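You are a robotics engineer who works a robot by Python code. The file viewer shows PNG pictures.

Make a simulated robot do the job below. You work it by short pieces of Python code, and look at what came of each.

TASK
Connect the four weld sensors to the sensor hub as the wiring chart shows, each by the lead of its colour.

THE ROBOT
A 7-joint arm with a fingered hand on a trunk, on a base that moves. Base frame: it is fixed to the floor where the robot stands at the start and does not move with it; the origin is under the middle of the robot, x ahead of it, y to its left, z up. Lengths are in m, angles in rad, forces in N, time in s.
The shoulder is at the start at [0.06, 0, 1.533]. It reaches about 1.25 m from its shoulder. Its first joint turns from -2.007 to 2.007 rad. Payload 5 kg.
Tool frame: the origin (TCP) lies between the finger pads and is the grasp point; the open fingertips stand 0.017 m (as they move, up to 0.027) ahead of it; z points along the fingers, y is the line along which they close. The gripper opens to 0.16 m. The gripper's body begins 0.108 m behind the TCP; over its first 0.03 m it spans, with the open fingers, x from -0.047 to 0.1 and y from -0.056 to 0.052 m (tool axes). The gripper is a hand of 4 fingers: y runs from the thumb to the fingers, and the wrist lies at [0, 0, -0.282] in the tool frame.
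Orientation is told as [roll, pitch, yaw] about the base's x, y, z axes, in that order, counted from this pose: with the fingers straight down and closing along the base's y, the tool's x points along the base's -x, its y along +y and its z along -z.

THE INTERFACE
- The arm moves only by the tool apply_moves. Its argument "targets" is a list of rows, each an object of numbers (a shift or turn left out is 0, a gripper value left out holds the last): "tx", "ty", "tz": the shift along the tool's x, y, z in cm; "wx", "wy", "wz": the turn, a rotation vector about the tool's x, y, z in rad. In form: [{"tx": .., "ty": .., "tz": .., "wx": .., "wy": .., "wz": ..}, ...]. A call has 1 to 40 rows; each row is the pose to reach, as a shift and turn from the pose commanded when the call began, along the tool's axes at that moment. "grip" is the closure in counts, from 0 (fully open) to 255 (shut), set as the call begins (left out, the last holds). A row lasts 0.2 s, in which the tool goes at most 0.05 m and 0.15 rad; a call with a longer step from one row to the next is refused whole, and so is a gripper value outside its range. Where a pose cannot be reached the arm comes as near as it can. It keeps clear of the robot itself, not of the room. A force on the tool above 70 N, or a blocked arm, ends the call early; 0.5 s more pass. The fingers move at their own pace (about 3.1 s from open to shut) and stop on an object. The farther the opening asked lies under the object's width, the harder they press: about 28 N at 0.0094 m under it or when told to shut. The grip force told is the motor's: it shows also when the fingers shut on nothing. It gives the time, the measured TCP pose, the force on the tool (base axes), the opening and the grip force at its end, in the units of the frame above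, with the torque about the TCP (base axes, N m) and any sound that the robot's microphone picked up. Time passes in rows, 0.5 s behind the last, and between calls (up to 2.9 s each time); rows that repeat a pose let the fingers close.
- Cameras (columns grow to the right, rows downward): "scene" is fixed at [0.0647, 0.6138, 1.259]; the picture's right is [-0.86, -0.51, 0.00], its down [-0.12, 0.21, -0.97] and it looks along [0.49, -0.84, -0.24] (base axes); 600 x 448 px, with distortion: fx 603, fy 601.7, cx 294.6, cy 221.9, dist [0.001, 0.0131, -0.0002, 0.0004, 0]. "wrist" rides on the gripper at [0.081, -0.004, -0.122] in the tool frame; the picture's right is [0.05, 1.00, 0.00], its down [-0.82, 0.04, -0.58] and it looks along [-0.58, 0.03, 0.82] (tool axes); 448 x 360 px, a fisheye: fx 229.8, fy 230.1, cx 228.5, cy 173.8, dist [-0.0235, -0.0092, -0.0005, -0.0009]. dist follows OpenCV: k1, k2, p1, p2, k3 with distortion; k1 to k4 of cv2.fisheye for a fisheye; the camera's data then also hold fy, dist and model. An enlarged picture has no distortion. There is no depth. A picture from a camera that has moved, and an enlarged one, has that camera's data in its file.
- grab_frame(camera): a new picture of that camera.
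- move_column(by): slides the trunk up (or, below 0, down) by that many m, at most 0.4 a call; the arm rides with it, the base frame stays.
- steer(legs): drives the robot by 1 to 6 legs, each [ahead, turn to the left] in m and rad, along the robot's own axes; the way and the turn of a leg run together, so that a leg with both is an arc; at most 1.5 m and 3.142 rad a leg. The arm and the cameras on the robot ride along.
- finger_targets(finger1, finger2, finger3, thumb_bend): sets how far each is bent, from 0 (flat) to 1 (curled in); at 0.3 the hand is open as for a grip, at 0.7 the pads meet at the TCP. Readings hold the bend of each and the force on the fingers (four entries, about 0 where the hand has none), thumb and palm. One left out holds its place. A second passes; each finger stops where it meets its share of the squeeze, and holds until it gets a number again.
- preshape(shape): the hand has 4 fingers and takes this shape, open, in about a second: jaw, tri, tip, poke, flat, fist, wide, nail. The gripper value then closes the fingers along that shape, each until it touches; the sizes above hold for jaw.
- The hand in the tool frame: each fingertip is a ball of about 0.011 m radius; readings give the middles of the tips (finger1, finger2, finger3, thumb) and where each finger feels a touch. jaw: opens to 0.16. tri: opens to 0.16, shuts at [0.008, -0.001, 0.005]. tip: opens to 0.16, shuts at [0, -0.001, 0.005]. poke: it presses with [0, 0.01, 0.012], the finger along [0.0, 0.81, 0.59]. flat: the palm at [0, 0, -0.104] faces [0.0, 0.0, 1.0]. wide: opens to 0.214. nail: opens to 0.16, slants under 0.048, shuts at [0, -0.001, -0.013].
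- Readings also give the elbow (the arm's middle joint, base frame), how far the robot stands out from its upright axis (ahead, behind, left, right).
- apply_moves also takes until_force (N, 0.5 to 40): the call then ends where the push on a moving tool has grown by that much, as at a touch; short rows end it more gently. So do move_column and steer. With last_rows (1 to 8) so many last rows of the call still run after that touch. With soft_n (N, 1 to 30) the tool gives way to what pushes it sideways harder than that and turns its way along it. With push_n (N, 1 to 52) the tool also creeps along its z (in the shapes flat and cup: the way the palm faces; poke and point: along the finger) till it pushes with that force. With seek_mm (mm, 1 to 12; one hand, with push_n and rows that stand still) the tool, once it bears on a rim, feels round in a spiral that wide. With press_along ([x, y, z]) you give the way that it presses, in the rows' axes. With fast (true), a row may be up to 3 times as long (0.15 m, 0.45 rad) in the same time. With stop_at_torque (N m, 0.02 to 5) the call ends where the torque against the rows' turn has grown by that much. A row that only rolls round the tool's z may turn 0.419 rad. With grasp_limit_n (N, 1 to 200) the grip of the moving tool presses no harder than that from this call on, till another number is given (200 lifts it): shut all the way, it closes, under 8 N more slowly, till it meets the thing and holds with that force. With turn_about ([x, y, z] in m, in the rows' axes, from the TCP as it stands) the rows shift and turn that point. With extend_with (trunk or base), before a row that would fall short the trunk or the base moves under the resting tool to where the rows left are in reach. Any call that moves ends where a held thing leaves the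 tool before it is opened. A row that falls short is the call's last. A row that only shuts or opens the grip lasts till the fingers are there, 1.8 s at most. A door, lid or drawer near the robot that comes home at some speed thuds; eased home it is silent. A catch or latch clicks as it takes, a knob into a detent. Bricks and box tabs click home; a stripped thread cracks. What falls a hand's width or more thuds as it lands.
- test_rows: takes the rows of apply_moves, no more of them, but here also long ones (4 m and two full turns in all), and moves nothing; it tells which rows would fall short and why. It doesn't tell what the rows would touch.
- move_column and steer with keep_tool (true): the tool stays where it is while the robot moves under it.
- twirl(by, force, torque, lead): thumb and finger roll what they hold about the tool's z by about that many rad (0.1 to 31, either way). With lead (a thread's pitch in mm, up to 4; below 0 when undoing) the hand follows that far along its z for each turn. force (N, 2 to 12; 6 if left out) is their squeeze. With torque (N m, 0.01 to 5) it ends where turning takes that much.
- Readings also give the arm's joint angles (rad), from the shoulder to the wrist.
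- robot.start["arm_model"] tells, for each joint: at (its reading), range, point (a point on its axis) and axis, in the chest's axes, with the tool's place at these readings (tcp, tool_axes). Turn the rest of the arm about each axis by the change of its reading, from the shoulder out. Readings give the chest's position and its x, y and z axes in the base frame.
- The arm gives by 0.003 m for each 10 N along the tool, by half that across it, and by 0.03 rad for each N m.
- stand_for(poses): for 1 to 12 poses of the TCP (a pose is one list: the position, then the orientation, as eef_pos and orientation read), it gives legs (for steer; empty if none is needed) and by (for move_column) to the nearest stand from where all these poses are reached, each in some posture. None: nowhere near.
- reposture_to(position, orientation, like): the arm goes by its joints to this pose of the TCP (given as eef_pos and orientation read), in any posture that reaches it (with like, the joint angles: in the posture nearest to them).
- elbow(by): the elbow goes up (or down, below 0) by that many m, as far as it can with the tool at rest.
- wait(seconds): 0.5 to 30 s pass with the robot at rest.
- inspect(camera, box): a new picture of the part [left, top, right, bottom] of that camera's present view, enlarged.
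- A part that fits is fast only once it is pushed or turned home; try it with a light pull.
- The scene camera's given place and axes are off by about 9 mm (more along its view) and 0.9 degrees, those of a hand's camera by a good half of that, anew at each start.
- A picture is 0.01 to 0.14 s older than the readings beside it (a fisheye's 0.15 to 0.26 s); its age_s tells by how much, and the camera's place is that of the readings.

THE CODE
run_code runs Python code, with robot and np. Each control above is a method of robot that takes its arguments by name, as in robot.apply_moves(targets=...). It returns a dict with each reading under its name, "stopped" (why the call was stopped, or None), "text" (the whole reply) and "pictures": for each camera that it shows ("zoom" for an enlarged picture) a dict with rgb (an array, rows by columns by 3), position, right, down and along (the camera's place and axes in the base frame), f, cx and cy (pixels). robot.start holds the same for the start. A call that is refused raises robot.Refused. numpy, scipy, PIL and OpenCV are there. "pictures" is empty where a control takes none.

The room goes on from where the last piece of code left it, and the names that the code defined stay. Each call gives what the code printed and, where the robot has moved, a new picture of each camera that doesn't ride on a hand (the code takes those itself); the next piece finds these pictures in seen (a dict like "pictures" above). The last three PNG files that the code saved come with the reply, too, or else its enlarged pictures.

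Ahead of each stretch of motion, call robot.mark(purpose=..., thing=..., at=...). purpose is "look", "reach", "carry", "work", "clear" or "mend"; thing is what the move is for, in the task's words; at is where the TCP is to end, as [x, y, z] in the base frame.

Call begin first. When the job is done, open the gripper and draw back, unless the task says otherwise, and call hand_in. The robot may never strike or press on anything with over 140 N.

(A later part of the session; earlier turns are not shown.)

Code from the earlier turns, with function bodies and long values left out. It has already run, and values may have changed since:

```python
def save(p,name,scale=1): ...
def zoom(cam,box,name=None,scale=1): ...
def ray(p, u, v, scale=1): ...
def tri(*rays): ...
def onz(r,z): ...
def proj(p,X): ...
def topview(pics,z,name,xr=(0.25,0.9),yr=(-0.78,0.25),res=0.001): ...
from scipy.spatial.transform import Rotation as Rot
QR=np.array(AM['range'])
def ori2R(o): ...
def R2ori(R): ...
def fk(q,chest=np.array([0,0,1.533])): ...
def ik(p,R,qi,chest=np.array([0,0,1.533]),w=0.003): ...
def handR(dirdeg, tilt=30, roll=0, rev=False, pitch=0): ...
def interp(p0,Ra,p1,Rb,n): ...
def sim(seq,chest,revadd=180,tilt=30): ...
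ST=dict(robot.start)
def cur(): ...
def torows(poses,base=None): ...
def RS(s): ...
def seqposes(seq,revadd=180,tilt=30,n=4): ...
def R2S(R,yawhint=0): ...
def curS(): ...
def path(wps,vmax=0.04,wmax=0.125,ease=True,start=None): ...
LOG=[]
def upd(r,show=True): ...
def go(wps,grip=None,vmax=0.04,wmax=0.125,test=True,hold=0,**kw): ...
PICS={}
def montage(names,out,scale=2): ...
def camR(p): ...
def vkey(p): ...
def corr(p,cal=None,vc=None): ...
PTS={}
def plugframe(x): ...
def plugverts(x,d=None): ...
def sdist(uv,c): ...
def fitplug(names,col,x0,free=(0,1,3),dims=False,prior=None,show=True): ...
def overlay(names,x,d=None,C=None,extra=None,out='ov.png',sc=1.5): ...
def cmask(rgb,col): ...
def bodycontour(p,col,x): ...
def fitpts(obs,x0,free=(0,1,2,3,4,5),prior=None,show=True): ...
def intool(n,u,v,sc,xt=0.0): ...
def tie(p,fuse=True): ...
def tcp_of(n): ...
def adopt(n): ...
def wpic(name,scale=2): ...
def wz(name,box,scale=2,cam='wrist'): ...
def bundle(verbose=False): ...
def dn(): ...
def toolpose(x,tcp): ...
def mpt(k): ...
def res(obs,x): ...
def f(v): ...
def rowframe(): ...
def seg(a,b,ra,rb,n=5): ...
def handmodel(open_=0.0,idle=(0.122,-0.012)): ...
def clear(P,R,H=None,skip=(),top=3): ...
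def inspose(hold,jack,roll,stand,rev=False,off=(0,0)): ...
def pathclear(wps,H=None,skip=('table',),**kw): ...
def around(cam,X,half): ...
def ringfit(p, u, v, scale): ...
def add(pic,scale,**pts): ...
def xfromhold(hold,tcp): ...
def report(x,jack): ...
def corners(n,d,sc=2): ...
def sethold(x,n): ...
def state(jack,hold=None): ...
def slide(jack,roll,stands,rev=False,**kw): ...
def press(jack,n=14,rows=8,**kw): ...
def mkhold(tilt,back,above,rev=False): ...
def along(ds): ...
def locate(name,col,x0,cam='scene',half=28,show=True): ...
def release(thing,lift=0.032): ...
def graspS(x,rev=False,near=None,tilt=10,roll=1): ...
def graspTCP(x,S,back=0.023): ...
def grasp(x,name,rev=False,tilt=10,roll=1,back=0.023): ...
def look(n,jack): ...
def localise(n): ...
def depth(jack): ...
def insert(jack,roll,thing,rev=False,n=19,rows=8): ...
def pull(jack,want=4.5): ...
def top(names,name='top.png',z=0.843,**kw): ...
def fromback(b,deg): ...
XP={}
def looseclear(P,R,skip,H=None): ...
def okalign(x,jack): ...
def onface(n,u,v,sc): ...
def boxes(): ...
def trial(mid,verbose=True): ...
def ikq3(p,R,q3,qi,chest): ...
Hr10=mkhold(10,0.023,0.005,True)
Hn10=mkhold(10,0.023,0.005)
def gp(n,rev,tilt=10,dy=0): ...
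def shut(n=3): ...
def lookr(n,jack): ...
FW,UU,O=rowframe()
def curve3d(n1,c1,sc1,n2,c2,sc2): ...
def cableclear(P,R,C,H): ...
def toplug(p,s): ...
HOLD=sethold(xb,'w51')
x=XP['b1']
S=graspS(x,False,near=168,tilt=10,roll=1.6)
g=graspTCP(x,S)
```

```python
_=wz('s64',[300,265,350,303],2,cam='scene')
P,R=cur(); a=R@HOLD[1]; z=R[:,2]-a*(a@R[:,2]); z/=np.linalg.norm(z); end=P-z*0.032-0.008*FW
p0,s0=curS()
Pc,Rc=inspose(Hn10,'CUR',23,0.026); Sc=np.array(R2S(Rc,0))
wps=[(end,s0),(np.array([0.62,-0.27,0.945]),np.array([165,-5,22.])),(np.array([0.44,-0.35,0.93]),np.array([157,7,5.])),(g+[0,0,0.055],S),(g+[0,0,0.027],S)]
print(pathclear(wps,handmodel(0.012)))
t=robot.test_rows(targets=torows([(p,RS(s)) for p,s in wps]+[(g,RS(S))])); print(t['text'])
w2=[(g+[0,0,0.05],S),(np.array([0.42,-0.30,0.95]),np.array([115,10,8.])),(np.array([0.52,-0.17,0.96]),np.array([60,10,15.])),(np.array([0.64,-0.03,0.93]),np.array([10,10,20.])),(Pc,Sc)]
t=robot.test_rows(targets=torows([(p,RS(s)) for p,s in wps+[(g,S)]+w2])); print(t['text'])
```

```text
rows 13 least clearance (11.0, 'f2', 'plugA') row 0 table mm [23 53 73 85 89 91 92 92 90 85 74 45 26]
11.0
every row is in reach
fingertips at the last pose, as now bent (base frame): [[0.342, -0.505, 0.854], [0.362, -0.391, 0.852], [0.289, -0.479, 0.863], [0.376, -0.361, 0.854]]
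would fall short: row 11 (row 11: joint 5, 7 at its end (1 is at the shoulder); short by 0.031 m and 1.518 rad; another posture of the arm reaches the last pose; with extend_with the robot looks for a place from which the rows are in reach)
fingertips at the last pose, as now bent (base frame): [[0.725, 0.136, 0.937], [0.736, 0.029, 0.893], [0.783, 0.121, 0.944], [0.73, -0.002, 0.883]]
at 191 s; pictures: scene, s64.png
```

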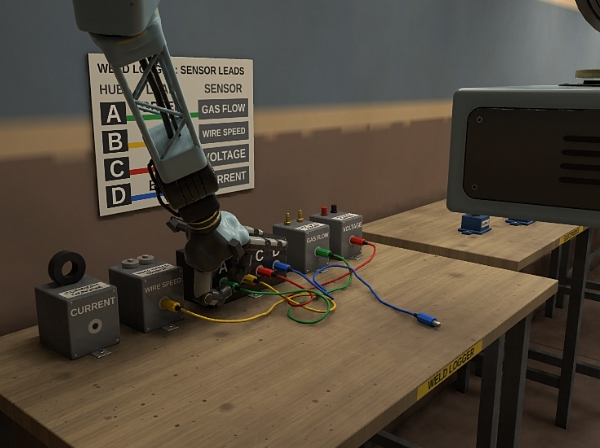

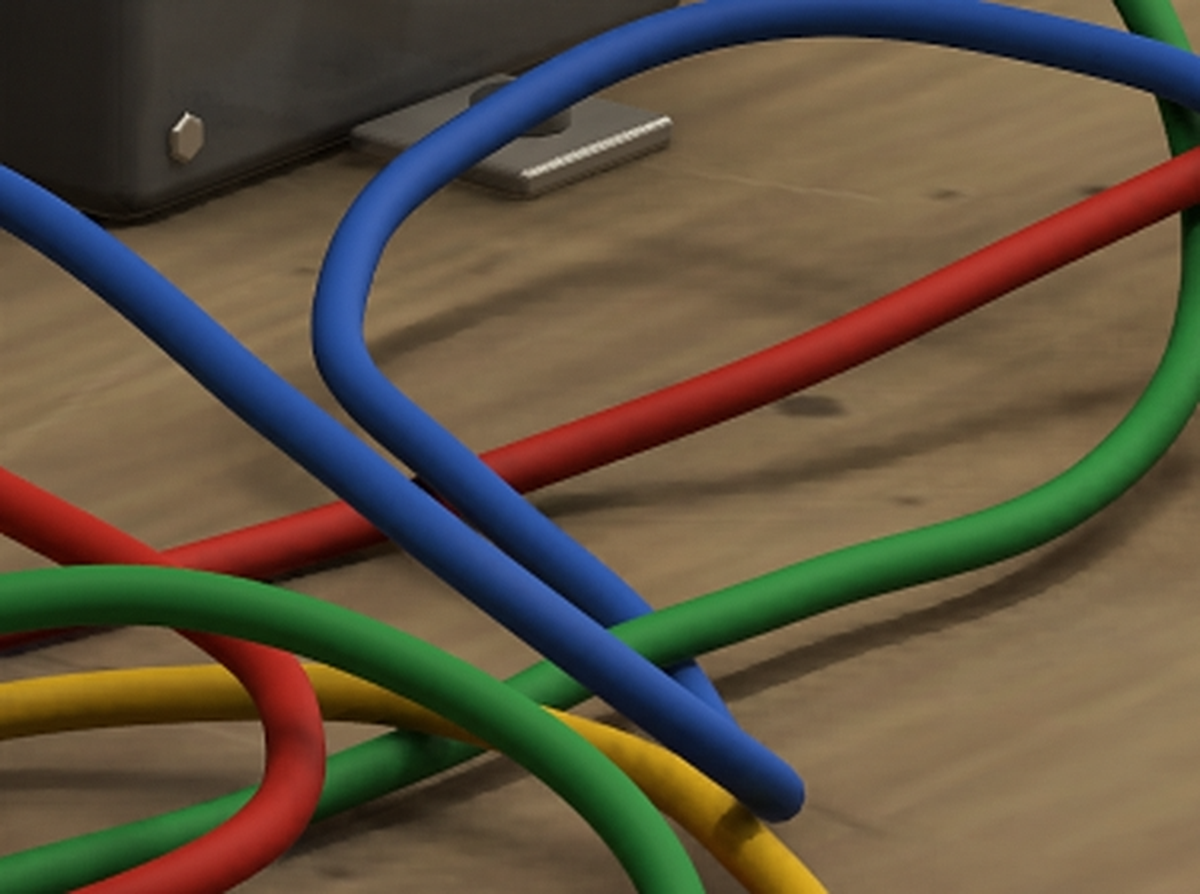

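```python
print(robot.start['arm_model'])
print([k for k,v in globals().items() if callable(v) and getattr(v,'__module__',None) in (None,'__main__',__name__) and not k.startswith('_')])
for L in LOG: print(round(L['time'],1),np.round(L['eef_pos'],3),np.round(R2S(ori2R(L['orientation']),60),0),L.get('joint angles'))
```

```text
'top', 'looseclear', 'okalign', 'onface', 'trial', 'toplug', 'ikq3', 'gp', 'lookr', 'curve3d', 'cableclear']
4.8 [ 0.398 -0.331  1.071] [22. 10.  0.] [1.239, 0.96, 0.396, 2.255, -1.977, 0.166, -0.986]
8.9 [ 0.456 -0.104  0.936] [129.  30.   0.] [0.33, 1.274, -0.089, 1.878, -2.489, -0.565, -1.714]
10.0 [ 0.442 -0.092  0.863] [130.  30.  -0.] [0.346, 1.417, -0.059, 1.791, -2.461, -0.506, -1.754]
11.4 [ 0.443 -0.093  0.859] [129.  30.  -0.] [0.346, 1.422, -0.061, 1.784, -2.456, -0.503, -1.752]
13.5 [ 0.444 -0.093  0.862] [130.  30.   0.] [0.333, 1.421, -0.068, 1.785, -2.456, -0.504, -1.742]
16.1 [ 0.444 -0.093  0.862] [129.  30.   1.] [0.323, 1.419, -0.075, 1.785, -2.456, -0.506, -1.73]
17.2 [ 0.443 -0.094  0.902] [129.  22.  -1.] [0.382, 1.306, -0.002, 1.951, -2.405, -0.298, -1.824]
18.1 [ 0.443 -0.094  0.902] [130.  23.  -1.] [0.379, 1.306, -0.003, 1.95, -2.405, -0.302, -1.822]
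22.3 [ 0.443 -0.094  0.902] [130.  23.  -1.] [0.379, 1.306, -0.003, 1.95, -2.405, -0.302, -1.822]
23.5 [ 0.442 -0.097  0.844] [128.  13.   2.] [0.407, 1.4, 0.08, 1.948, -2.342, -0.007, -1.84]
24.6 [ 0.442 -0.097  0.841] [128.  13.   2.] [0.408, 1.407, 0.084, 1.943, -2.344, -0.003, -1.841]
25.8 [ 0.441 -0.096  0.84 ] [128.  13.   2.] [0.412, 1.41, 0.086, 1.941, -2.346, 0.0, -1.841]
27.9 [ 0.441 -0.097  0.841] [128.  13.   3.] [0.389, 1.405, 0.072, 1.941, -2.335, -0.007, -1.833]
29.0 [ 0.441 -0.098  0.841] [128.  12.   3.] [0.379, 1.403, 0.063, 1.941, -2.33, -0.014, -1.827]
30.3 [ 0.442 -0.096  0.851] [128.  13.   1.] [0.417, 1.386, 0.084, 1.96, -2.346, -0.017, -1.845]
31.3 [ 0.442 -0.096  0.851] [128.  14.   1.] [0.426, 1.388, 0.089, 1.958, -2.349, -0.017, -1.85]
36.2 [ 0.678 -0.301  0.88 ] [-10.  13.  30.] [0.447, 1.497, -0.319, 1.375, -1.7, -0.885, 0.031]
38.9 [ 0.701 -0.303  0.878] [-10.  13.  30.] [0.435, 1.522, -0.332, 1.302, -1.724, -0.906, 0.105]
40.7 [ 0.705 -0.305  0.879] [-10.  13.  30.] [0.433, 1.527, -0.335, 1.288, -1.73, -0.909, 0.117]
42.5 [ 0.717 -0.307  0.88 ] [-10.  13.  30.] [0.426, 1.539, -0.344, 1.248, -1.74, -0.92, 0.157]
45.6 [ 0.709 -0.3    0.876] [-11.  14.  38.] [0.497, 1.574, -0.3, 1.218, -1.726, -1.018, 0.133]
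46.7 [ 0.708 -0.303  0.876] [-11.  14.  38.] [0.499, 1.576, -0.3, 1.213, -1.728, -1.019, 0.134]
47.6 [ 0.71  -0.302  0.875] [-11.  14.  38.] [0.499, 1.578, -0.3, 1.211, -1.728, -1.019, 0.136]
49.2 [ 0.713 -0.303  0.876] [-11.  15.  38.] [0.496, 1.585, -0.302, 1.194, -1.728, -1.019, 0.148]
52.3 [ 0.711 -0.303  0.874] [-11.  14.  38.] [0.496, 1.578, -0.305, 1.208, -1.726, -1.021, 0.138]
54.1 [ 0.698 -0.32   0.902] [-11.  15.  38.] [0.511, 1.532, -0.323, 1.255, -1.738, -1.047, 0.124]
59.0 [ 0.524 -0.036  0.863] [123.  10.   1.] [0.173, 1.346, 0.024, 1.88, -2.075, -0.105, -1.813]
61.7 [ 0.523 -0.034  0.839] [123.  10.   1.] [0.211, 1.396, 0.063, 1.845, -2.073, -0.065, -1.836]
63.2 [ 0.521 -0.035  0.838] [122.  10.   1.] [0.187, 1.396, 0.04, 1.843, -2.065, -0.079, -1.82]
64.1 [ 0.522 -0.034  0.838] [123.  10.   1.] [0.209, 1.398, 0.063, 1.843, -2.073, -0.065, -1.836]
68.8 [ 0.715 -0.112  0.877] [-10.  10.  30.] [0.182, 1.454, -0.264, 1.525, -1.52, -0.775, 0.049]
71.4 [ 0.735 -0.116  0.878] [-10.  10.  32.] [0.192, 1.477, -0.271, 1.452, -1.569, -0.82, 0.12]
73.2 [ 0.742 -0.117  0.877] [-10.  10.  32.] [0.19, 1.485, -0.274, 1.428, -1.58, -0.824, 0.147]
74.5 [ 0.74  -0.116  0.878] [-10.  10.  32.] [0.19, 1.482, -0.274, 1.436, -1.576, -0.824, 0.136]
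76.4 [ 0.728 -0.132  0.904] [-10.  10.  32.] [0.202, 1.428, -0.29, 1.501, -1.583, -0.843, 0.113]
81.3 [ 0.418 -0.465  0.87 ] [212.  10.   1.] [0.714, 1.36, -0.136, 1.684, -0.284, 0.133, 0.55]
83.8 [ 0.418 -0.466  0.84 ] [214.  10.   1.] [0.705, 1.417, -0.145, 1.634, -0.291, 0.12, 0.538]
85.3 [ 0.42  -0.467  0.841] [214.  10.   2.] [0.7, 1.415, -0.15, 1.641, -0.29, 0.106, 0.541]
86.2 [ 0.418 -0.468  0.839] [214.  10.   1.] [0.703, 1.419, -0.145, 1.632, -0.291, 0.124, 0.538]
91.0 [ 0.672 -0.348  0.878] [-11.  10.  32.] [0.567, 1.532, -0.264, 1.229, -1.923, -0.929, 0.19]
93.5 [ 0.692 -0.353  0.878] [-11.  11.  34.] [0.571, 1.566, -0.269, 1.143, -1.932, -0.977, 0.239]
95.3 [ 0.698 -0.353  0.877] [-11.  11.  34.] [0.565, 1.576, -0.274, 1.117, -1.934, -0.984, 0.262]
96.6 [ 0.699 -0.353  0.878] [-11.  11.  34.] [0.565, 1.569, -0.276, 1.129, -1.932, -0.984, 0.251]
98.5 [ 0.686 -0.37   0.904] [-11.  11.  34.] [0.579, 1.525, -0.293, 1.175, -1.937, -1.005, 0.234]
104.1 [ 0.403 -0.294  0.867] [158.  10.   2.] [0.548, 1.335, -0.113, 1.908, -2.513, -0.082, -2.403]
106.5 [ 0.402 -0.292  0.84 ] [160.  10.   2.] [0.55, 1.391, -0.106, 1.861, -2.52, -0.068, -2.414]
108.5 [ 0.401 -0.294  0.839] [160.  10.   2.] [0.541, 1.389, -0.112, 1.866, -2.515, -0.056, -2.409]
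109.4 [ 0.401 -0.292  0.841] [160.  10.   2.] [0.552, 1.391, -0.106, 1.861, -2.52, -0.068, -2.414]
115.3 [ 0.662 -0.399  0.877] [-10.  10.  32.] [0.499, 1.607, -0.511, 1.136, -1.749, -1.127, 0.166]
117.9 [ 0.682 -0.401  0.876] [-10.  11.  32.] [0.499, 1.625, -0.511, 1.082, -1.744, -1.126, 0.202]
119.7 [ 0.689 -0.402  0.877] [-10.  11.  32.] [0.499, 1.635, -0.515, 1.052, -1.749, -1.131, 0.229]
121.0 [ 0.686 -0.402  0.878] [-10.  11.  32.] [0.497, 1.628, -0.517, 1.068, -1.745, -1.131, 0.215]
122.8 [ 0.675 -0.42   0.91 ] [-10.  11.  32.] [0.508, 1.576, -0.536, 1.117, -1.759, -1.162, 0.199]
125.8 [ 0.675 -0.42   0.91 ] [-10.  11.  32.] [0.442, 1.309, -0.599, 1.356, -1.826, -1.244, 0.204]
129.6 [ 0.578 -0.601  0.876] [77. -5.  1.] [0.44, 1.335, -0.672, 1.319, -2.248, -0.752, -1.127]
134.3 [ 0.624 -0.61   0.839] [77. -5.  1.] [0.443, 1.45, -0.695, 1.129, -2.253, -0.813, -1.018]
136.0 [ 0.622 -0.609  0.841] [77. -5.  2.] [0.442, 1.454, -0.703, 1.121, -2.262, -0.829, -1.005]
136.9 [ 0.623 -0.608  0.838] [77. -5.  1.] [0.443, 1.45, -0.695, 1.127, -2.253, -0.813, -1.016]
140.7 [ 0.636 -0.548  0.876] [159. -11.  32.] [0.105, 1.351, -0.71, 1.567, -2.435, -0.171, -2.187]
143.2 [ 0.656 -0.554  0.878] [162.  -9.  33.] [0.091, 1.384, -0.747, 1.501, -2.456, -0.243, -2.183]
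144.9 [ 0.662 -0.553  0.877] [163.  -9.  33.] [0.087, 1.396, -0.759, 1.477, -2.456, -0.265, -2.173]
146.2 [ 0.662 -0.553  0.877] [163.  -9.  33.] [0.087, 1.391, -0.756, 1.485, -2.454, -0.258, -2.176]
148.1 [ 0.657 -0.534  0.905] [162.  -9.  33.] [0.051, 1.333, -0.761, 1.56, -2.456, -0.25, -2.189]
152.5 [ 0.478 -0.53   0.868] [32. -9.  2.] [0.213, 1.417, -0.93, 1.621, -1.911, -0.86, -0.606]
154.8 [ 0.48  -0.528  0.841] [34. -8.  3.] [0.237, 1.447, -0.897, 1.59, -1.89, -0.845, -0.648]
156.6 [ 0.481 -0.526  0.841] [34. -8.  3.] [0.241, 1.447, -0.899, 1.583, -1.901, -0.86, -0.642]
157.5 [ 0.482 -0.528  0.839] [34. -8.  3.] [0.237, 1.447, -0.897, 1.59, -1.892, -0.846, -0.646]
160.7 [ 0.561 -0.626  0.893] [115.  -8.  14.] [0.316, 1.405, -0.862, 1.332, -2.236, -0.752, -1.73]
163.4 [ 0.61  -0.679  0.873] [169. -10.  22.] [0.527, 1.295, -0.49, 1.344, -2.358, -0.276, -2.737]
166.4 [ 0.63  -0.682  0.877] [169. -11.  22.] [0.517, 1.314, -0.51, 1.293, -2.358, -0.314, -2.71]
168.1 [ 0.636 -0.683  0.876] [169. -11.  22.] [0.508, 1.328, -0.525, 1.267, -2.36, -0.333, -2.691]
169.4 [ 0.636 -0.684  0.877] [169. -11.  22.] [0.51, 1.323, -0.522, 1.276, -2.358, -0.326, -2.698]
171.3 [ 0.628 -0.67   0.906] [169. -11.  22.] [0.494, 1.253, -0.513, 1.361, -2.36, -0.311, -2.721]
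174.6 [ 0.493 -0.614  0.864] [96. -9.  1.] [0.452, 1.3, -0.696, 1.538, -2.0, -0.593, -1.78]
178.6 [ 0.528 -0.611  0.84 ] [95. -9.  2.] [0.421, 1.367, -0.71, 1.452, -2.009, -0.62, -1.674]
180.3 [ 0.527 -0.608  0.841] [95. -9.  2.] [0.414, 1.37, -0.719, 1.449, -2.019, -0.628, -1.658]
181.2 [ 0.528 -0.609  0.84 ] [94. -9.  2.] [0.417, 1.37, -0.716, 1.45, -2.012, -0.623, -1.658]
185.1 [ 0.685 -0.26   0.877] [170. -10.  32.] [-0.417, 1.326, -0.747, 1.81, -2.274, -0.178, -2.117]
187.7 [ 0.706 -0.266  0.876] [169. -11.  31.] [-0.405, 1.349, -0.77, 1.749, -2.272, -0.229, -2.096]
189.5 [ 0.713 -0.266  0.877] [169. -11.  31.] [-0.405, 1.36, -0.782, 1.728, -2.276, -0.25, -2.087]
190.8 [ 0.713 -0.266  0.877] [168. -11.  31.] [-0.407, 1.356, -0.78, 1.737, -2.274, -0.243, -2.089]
at 191 s; pictures: none, as the robot has not moved
```

```python
print(QR)
chest=np.array(ST['chest position'])
def simq(ps,q=None):
    q=np.array(ST['joint angles']) if q is None else q; out=[]
    for P_,R_ in ps:
        q,e=ik(P_,R_,q,chest); out.append(np.r_[q,e*1000])
    return np.array(out)
np.set_printoptions(linewidth=160,suppress=True,precision=3)
ps1=path(wps+[(g,S)]); ps2=path(w2,start=(g,S))
print(simq(ps1+ps2)[::2])
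def sub(ps,n): 
    idx=np.unique(np.round(np.linspace(0,len(ps)-1,n)).astype(int)); return [ps[i] for i in idx]
t=robot.test_rows(targets=torows(sub(ps1,12)+sub(ps2,26))); print(t['text'])
```

```text
[[-1.9548  1.9548]
 [-0.3142  2.7053]
 [-2.5656  2.5656]
 [ 0.0349  2.5656]
 [-2.8623  2.8623]
 [-2.0071  2.0071]
 [-3.002   3.002 ]]
[[-0.439  1.332 -0.795  1.764 -2.277 -0.257 -2.08   0.002]
 [-0.364  1.156 -0.745  1.908 -2.289 -0.272 -2.18   0.012]
 [-0.168  1.031 -0.639  2.007 -2.28  -0.296 -2.316  0.013]
 [ 0.052  0.975 -0.559  2.054 -2.274 -0.356 -2.454  0.01 ]
 [ 0.25   0.968 -0.514  2.076 -2.278 -0.416 -2.583  0.008]
 [ 0.428  1.011 -0.46   2.079 -2.267 -0.41  -2.709  0.009]
 [ 0.493  1.112 -0.379  2.021 -2.218 -0.337 -2.747  0.004]
 [ 0.43   1.014 -0.458  2.078 -2.265 -0.409 -2.704  0.007]
 [ 0.298  0.978 -0.554  2.113 -2.23  -0.495 -2.446  0.011]
 [ 0.186  0.982 -0.623  2.121 -2.194 -0.575 -2.18   0.011]
 [ 0.091  0.998 -0.676  2.115 -2.163 -0.658 -1.91   0.01 ]
 [ 0.013  1.015 -0.712  2.102 -2.131 -0.743 -1.639  0.009]
 [-0.051  1.028 -0.733  2.084 -2.094 -0.822 -1.373  0.008]
 [-0.103  1.037 -0.74   2.066 -2.045 -0.889 -1.116  0.007]
 [-0.145  1.04  -0.735  2.052 -1.981 -0.938 -0.87   0.006]
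 [-0.182  1.039 -0.715  2.048 -1.894 -0.958 -0.64   0.005]
 [-0.219  1.04  -0.681  2.046 -1.783 -0.949 -0.423  0.005]
 [-0.252  1.048 -0.636  2.03  -1.66  -0.919 -0.21   0.005]
 [-0.276  1.074 -0.582  1.977 -1.535 -0.871  0.009  0.005]
 [-0.281  1.144 -0.521  1.855 -1.426 -0.809  0.218  0.006]]
would fall short: row 37, 38 (row 37: joint 5, 7 at its end (1 is at the shoulder); short by 0.009 m and 1.553 rad; another posture of the arm reaches the last pose; with extend_with the robot looks for a place from which the rows are in reach)
fingertips at the last pose, as now bent (base frame): [[0.725, 0.136, 0.937], [0.736, 0.029, 0.893], [0.783, 0.121, 0.944], [0.73, -0.002, 0.883]]
at 191 s; pictures: scene
```

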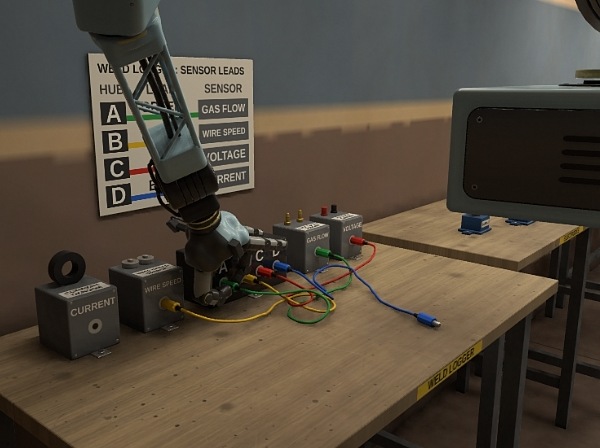

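```python
def tr(ps):
    t=robot.test_rows(targets=torows(ps)); return t['text'].split('\n')[0][:230]
t=robot.test_rows(targets=torows(sub(ps1,12))); print({k:v for k,v in t.items() if k not in('pictures','text')})
def q7probe(ps):
    P_,R_=ps[-1]
    ex=[(P_,R_@Rot.from_rotvec([0,0,-a]).as_matrix()) for a in (0.8,1.6,2.4,3.2)]
    return tr(ps+ex)
print('grasp',q7probe(sub(ps1,12)))
for k in (3,6,9,12,15,18,21): print(k,np.round(R2S(ps2[k][1],80)),q7probe(sub(ps1,12)+ps2[:k+1]))
```

```text
{'stopped': None, 'every row is in reach': '', 'fingertips at the last pose, as now bent (base frame)': [[0.342, -0.505, 0.854], [0.362, -0.391, 0.852], [0.289, -0.479, 0.863], [0.376, -0.361, 0.854]]}
grasp would fall short: row 14, 15, 16 (row 14: joint 5, 7 at its end (1 is at the shoulder); short by 0.001 m and 0.785 rad; another posture of the arm reaches the last pose; with extend_with the robot looks for a place from which the 
3 [141.  10.   4.] would fall short: row 18, 19, 20 (row 18: joint 5, 7 at its end (1 is at the shoulder); short by 0.002 m and 0.489 rad; another posture of the arm reaches the last pose; with extend_with the robot looks for a place from which the 
6 [121.  10.   7.] would fall short: row 21, 22, 23 (row 21: joint 5, 7 at its end (1 is at the shoulder); short by 0.001 m and 0.052 rad; another posture of the arm reaches the last pose; with extend_with the robot looks for a place from which the 
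9 [100.  10.  10.] would fall short: row 25, 26 (row 25: joint 5, 7 at its end (1 is at the shoulder); short by 0.002 m and 0.419 rad; another posture of the arm reaches the last pose; with extend_with the robot looks for a place from which the rows
12 [80. 10. 13.] would fall short: row 29 (row 29: joint 5, 7 at its end (1 is at the shoulder); short by 0.001 m and 0.82 rad; another posture of the arm reaches the last pose; with extend_with the robot looks for a place from which the rows are 
15 [59. 10. 15.] would fall short: row 32 (row 32: joint 5, 7 at its end (1 is at the shoulder); short by 0.001 m and 0.367 rad; another posture of the arm reaches the last pose; with extend_with the robot looks for a place from which the rows are
18 [39. 10. 17.] every row is in reach
21 [18. 10. 19.] every row is in reach
at 191 s; pictures: scene
```

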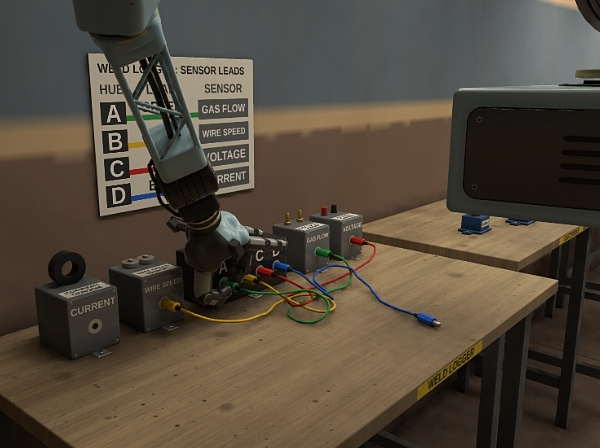

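```python
release('plug of the green lead in hub jack A')
x=XP['b1'].copy(); x[:2]=[0.348,-0.371]
S=graspS(x,False,near=168,tilt=10,roll=1.6); g=graspTCP(x,S)
wps=[(np.array([0.62,-0.27,0.945]),np.array([165,-5,22.])),(np.array([0.44,-0.35,0.93]),np.array([157,7,5.])),(g+[0,0,0.055],S),(g+[0,0,0.027],S)]
if pathclear(wps,handmodel(0.012))>5:
    robot.mark(purpose='reach',thing='free plug of the blue lead',at=g.tolist())
    go(wps,hold=1)
    XP['b1']=locate('w65','b',x,cam='wrist',half=55)
```

```text
t 192.7 pos [ 0.706 -0.249  0.903] S [168.5 -10.7  31.2] F [-0.6, 0.2, -0.4] M [-0.01, -0.06, 0.02] w 0.0279 gf 0.1 q [-0.456, 1.314, -0.805, 1.785, -2.279, -0.264, -2.082] stop None
   > joints allow a turn about the tool's z of: [5.411, -1.396]
rows 12 least clearance (22.7, 'thumb', 'plugA') row 0 table mm [46 70 85 89 91 92 92 90 85 74 45 26]
t 195.4 pos [ 0.365 -0.381  0.868] S [154.8  10.1   1.5] F [0.6, 0.2, 0.6] M [0.0, 0.01, 0.0] w 0.0278 gf 0.1 q [0.48, 1.061, -0.41, 2.049, -2.25, -0.367, -2.731] stop None
   > joints allow a turn about the tool's z of: [5.934, -0.698]
plug [ 0.354 -0.367  0.847] [155.8   0.    0. ] inl 0.56 
plug [ 0.354 -0.367  0.847] [155.8   0.    0. ] inl 0.56
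at 195 s; pictures: scene, ov.png
```

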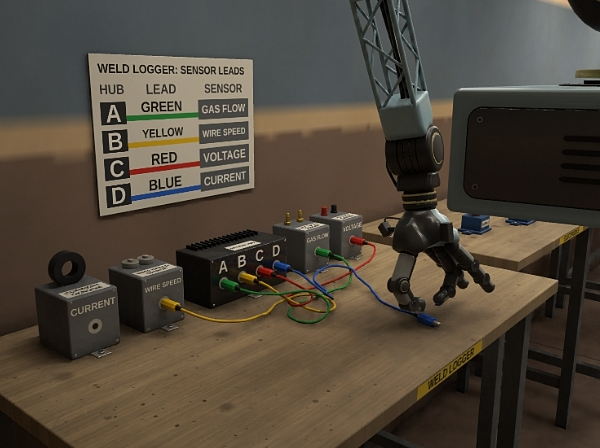

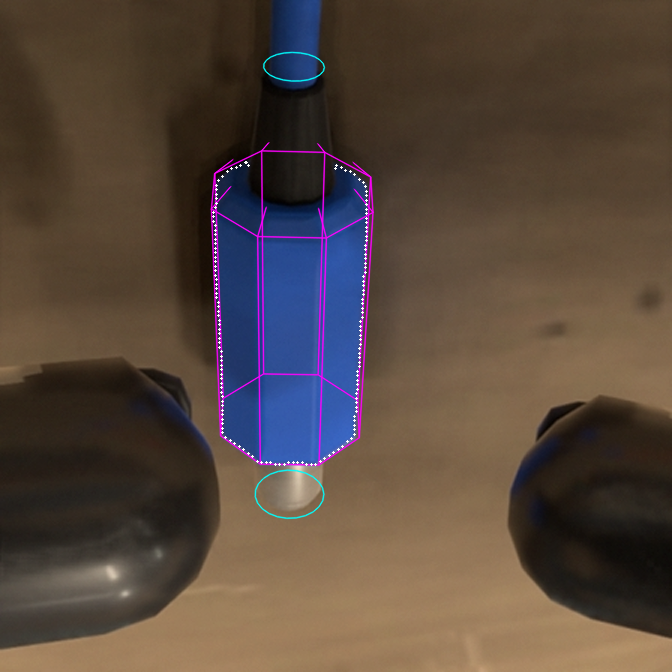

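```python
g=grasp(XP['b1'],'w65',False,10,1.6)
shut(2)
_=wz('w66',[170,115,300,235])
```

```text
t 198.0 pos [ 0.374 -0.378  0.841] S [155.9  10.    1.4] F [-0.2, 0.8, 0.7] M [0.02, -0.02, -0.01] w 0.0281 gf 0.1 q [0.489, 1.11, -0.377, 2.014, -2.234, -0.34, -2.738] stop stopped in row 10: the force on the tool changed by as much as was asked; the commanded pose now lies on the row's line, as far along as the tool got
   > touch: [-, -, -, [0.0081, -0.0172, -0.0007]]
   > joints allow a turn about the tool's z of: [5.934, -0.698]
   > stopped in row 10: the force on the tool changed by as much as was asked; the commanded pose now lies on the row's line, as far along as the tool got
target [ 0.372 -0.378  0.84 ]
t 199.7 pos [ 0.372 -0.379  0.842] S [155.9   9.8   2.2] F [-0.4, -1.6, 2.2] M [-0.44, 0.07, -0.05] w 0.0109 gf 28.0 q [0.485, 1.11, -0.379, 2.019, -2.232, -0.33, -2.737] stop None
   > touch: [[0.0317, 0.1168, 0.0002], [0.0, 0.0072, -0.0134], -, [-0.0006, -0.0098, -0.0126]]
   > joints allow a turn about the tool's z of: [5.934, -0.698]
[[0.0302, 0.1171, -0.0073], [-0.0002, 0.0138, -0.0136], [-0.0302, 0.1072, -0.0018], [-0.0001, -0.0184, -0.0153]] [3.4, 23.2, 0.1, 0.0, 23.1, 0.0]
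t 200.7 pos [ 0.372 -0.378  0.841] S [156.   10.    1.6] F [-0.1, -0.1, 0.2] M [0.0, 0.0, -0.02] w 0.1323 gf 23.7 q [0.489, 1.112, -0.377, 2.014, -2.234, -0.337, -2.738] stop None
   > mean force: [-0.18, -0.03, 1.05]
   > touch: [-, [-0.0002, 0.0075, -0.0127], -, [0.0001, -0.01, -0.0127]]
[[0.0307, 0.1249, -0.0147], [-0.0002, 0.0138, -0.0136], [-0.0299, 0.1261, -0.0154], [-0.0001, -0.0184, -0.0153]] [0.0, 23.2, 0.1, 0.0, 23.1, 0.0]
at 201 s; pictures: scene, w66.png
```

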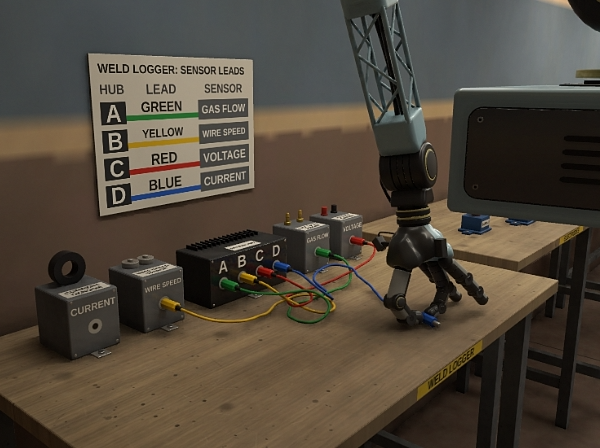

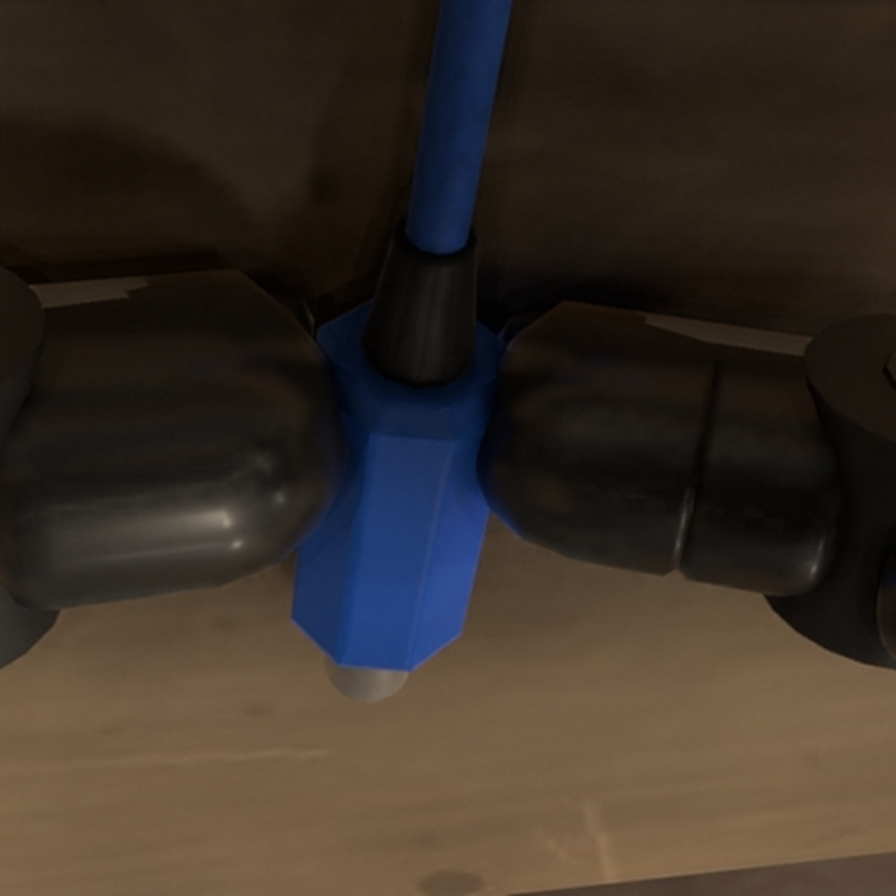

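```python
x=XP['b1'].copy(); c,Rp=plugframe(x); q=corr(PICS['w66'])
for k in [('r',1),('r',2),('r',0),('r',3),('r',7),('r',4),('f',1),('f',2),('f',0),('f',3),'back']:
    print(k,np.round(proj(q,c+Rp@mpt(k))[0]*2))
```

```text
('r', 1) [453. 383.]
('r', 2) [364. 381.]
('r', 0) [510. 342.]
('r', 3) [302. 337.]
('r', 7) [504. 287.]
('r', 4) [304. 282.]
('f', 1) [425. 629.]
('f', 2) [351. 628.]
('f', 0) [475. 589.]
('f', 3) [299. 586.]
back [416. 170.]
at 201 s; pictures: none, as the robot has not moved
```

```python
wo=corners('w66',dict(r1=(453,441),r2=(370,433),f1=(412,670),f2=(338,665),f0=(461,633),f3=(292,617),back=(439,232)))
xb=fitpts(wo,XP['b1'],prior=lambda x:np.array([(x[2]-0.8474)*1000/1.0, x[4]*10]))
c_,R_=toolpose(xb,tcp_of('w66')); print(c_,R_[:,0])
```

```text
plug [ 0.349 -0.364  0.847] [152.7  -0.1   3.4] res mm [ 0.2 -0.1  0.  -0.1 -0.1 -0.   0.  -0.2  0.1  0.1 -0.   0.  -0.2  0.2  0.1 -0. ]
[-0.028 -0.003 -0.002] [-0.983 -0.057  0.173]
at 201 s; pictures: ov.png
```

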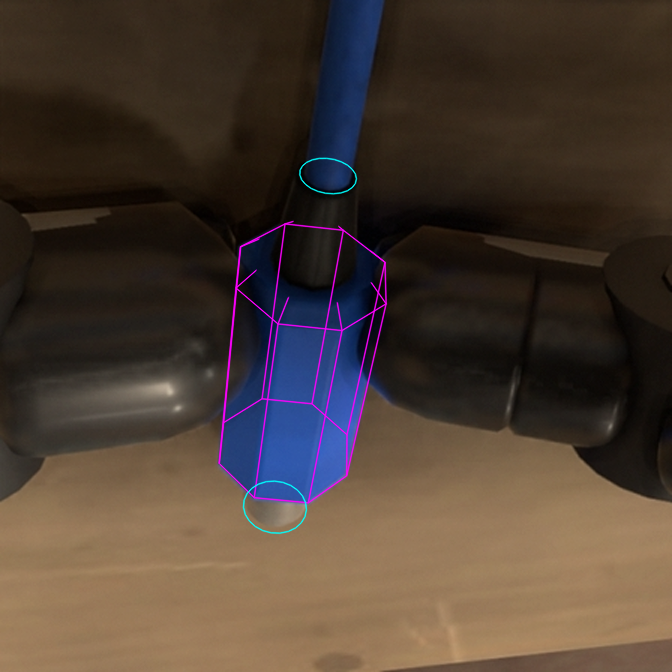

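```python
HOLD=sethold(xb,'w66')
for roll in (20,24,28):
    P,R=inspose(HOLD,'CUR',roll,0.0); print(roll,P,R2S(R,0),clear(P,R,handmodel(0),top=3),clear(P,R,handmodel(0.012),top=3))
Pc,Rc=inspose(HOLD,'CUR',24,0.026); Sc=np.array(R2S(Rc,0)); print(Pc,Sc)
p0,s0=curS()
w2=[(p0+[0,0.002,0.035],s0+[-2,0,1]),(np.array([0.395,-0.30,0.93]),np.array([128,10,8.])),(np.array([0.475,-0.155,0.95]),np.array([80,10,15.])),(np.array([0.615,-0.04,0.925]),np.array([28,10,21.]))]
pathclear(w2+[(Pc,Sc)])
print(tr(sub(path(w2+[(Pc,Sc)]),38)))
robot.mark(purpose='carry',thing='plug of the blue lead to the CURRENT sensor',at=Pc.tolist())
go(w2,vmax=0.035)
_=wz('s67',[130,245,370,345],2,cam='scene')
```

```text
20 [0.758 0.016 0.878] [-6.968 11.152 19.967] [(12.3, 'thumb', 'cur'), (17.5, 'palm', 'curtop'), (17.7, 'thumb', 'wire')] [(13.1, 'thumb', 'cur'), (14.8, 'thumb', 'wire'), (17.5, 'palm', 'curtop')]
24 [0.758 0.016 0.878] [-6.869 11.415 23.959] [(12.3, 'thumb', 'cur'), (17.1, 'thumb', 'wire'), (18.5, 'f2', 'cur')] [(13.1, 'thumb', 'cur'), (14.5, 'thumb', 'wire'), (16.7, 'thumb', 'table')]
28 [0.758 0.017 0.878] [-6.747 11.696 27.951] [(12.2, 'thumb', 'cur'), (14.5, 'palm', 'wire'), (16.8, 'thumb', 'wire')] [(12.8, 'thumb', 'table'), (12.9, 'thumb', 'cur'), (14.4, 'thumb', 'wire')]
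[0.733 0.021 0.878] [-6.869 11.415 23.959]
rows 25 least clearance (23.6, 'thumb', 'tailWIRE') row 22 table mm [ 21  54  70  80  86  90  94  97  99 101 101 101 100  97  94  90  85  79  74  68  60  50  39  28  22]
every row is in reach
t 205.2 pos [ 0.615 -0.04   0.924] S [28.1  9.9 21.2] F [-0.4, -0.4, -0.6] M [0.01, 0.01, 0.03] w 0.1328 gf 23.1 q [-0.26, 1.101, -0.641, 1.962, -1.737, -0.986, -0.279] stop None
   > touch: [-, [-0.0003, 0.0074, -0.0128], -, [-0.0004, -0.0109, -0.0135]]
   > joints allow a turn about the tool's z of: [3.142, -2.793]
at 205 s; pictures: scene, s67.png
```

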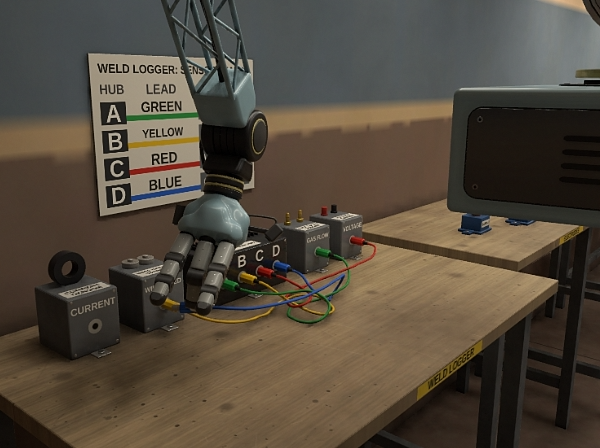

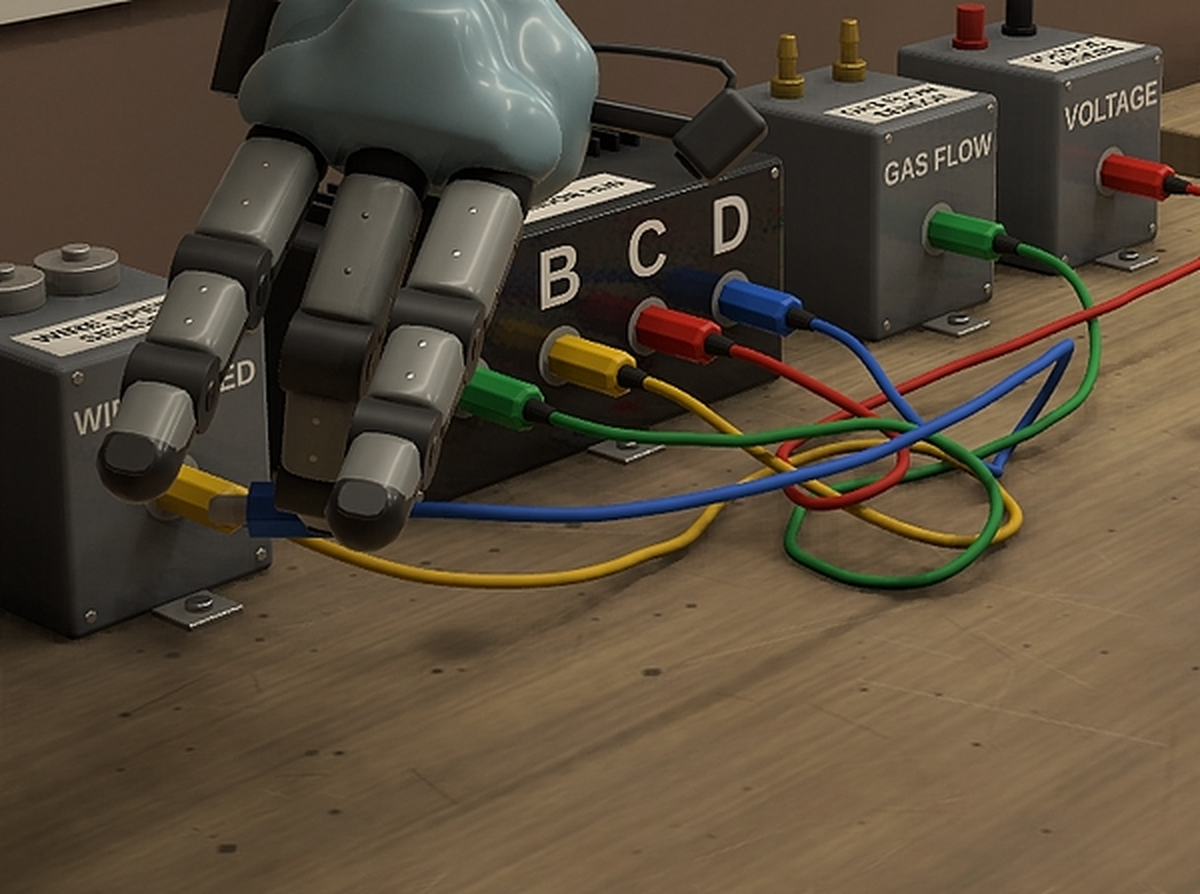

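```python
w3=[(np.array([0.69,0.005,0.895]),np.array([6,11,23.])),(Pc,Sc)]
pathclear(w3)
go(w3,vmax=0.025,hold=1,until_force=4)
look('68','CUR')
_=wz('s69',[130,245,370,345],2,cam='scene')
```

```text
rows 6 least clearance (24.4, 'thumb', 'tailWIRE') row 3 table mm [65 55 46 36 26 22]
t 212.2 pos [0.734 0.019 0.878] S [-6.9 11.4 23.8] F [0.7, 0.1, -0.5] M [-0.05, 0.0, 0.01] w 0.1329 gf 22.7 q [-0.283, 1.169, -0.524, 1.834, -1.377, -0.833, 0.187] stop None
   > touch: [-, [-0.0003, 0.0065, -0.0136], -, [-0.0002, -0.0105, -0.0131]]
   > joints allow a turn about the tool's z of: [2.793, -3.491]
at 212 s; pictures: scene, w68.png, s68.png, s69.png
```

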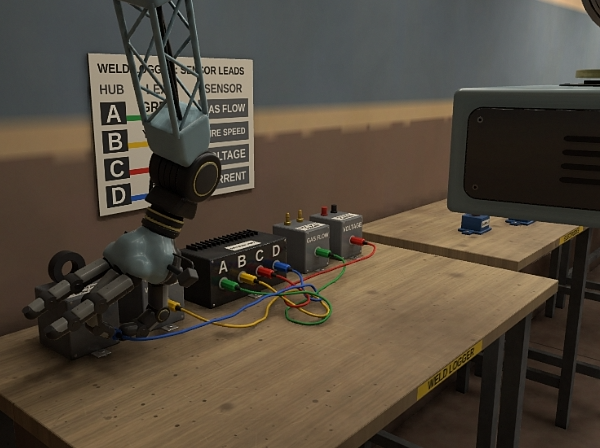

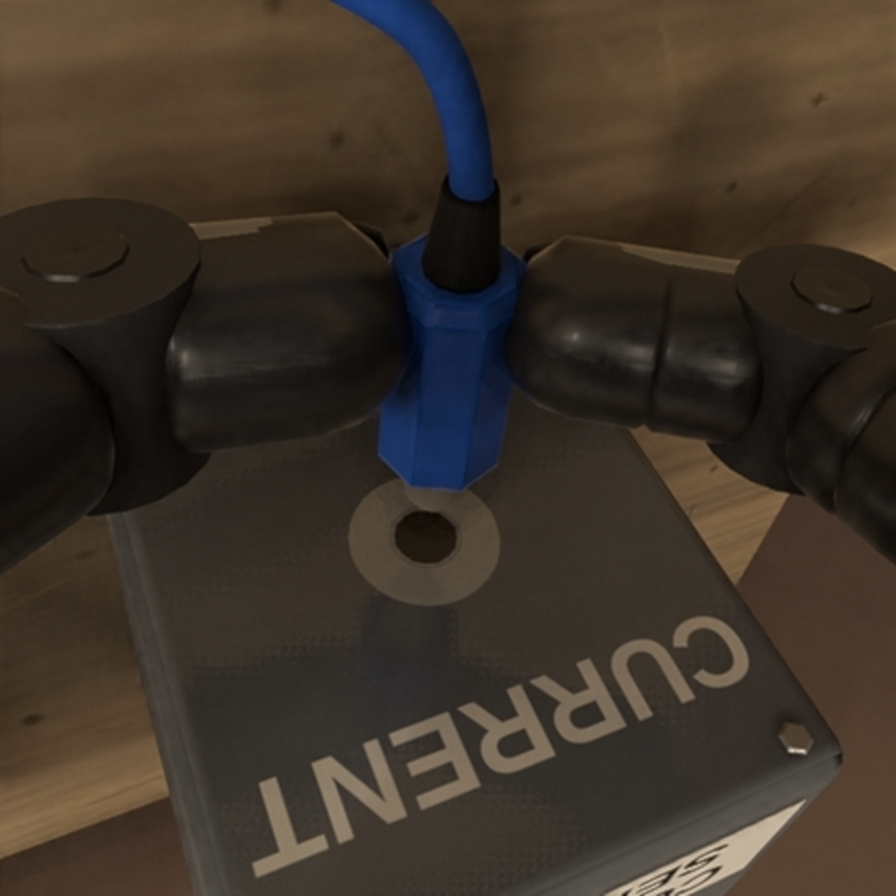

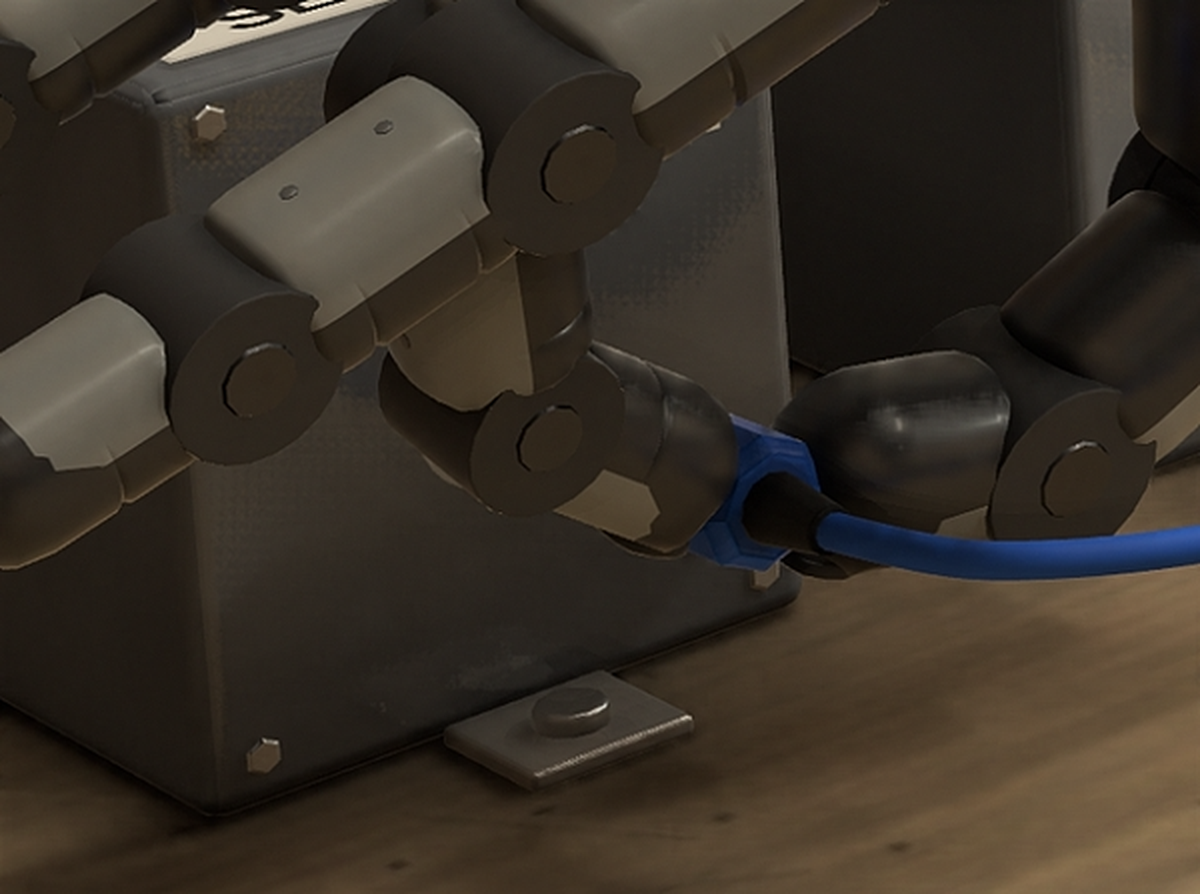

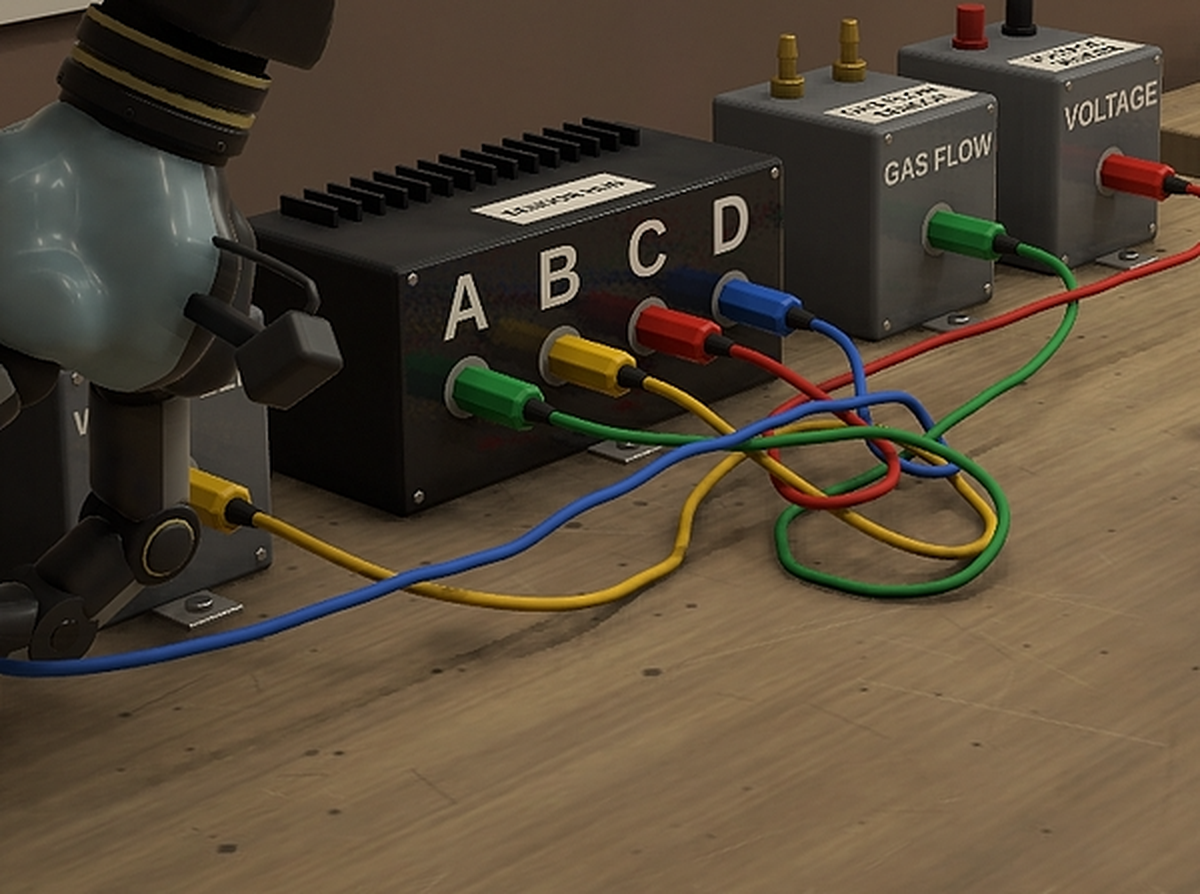

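```python
add('w68',2,CUR=(425,538),curTL=(796,738))
localise('w68')
wo=corners('w68',dict(r1=(486,333),r2=(423,327),f1=(463,489),f2=(409,484),f0=(499,462),f3=(378,452),back=(472,185)))
xb=fitpts(wo+corners('s68',dict(back=(828,532))),xfromhold(HOLD,tcp_of('w68')))
report(xb,'CUR')
print(toolpose(xb,tcp_of('w68'))[0],toolpose(xb,tcp_of('w68'))[1][:,0],HOLD)
q=corr(PICS['s68']); print([np.round(proj(q,PTS[k])[0]*2) for k in('curTL','curBL','curBR','curTR')])
```

```text
w68 CUR [-0.6 -1. ] r 0.0122 inl 0.85
view [ 0.001 -0.     0.     0.     0.002 -0.   ] res [ 0.3 -0.1  0.1 -0. ]
plug [0.759 0.012 0.884] [-7.9 -1.3 27. ] res mm [ 0.  -0.   0.3 -0.1 -0.2  0.   0.2  0.  -0.1  0.1  0.  -0.1 -0.1  0.2  0.2  0.1]
tip-jack (fw,left,up) mm [-12.9   0.1   0.1] axis off deg [ 2.5 -1.3]
[-0.027 -0.002 -0.002] [-0.977 -0.028  0.211] (array([-0.028, -0.003, -0.002]), array([-0.983, -0.057,  0.173]))
[array([210., 122.]), array([262., 754.]), array([763., 570.]), array([723., -29.])]
at 212 s; pictures: ov.png
```

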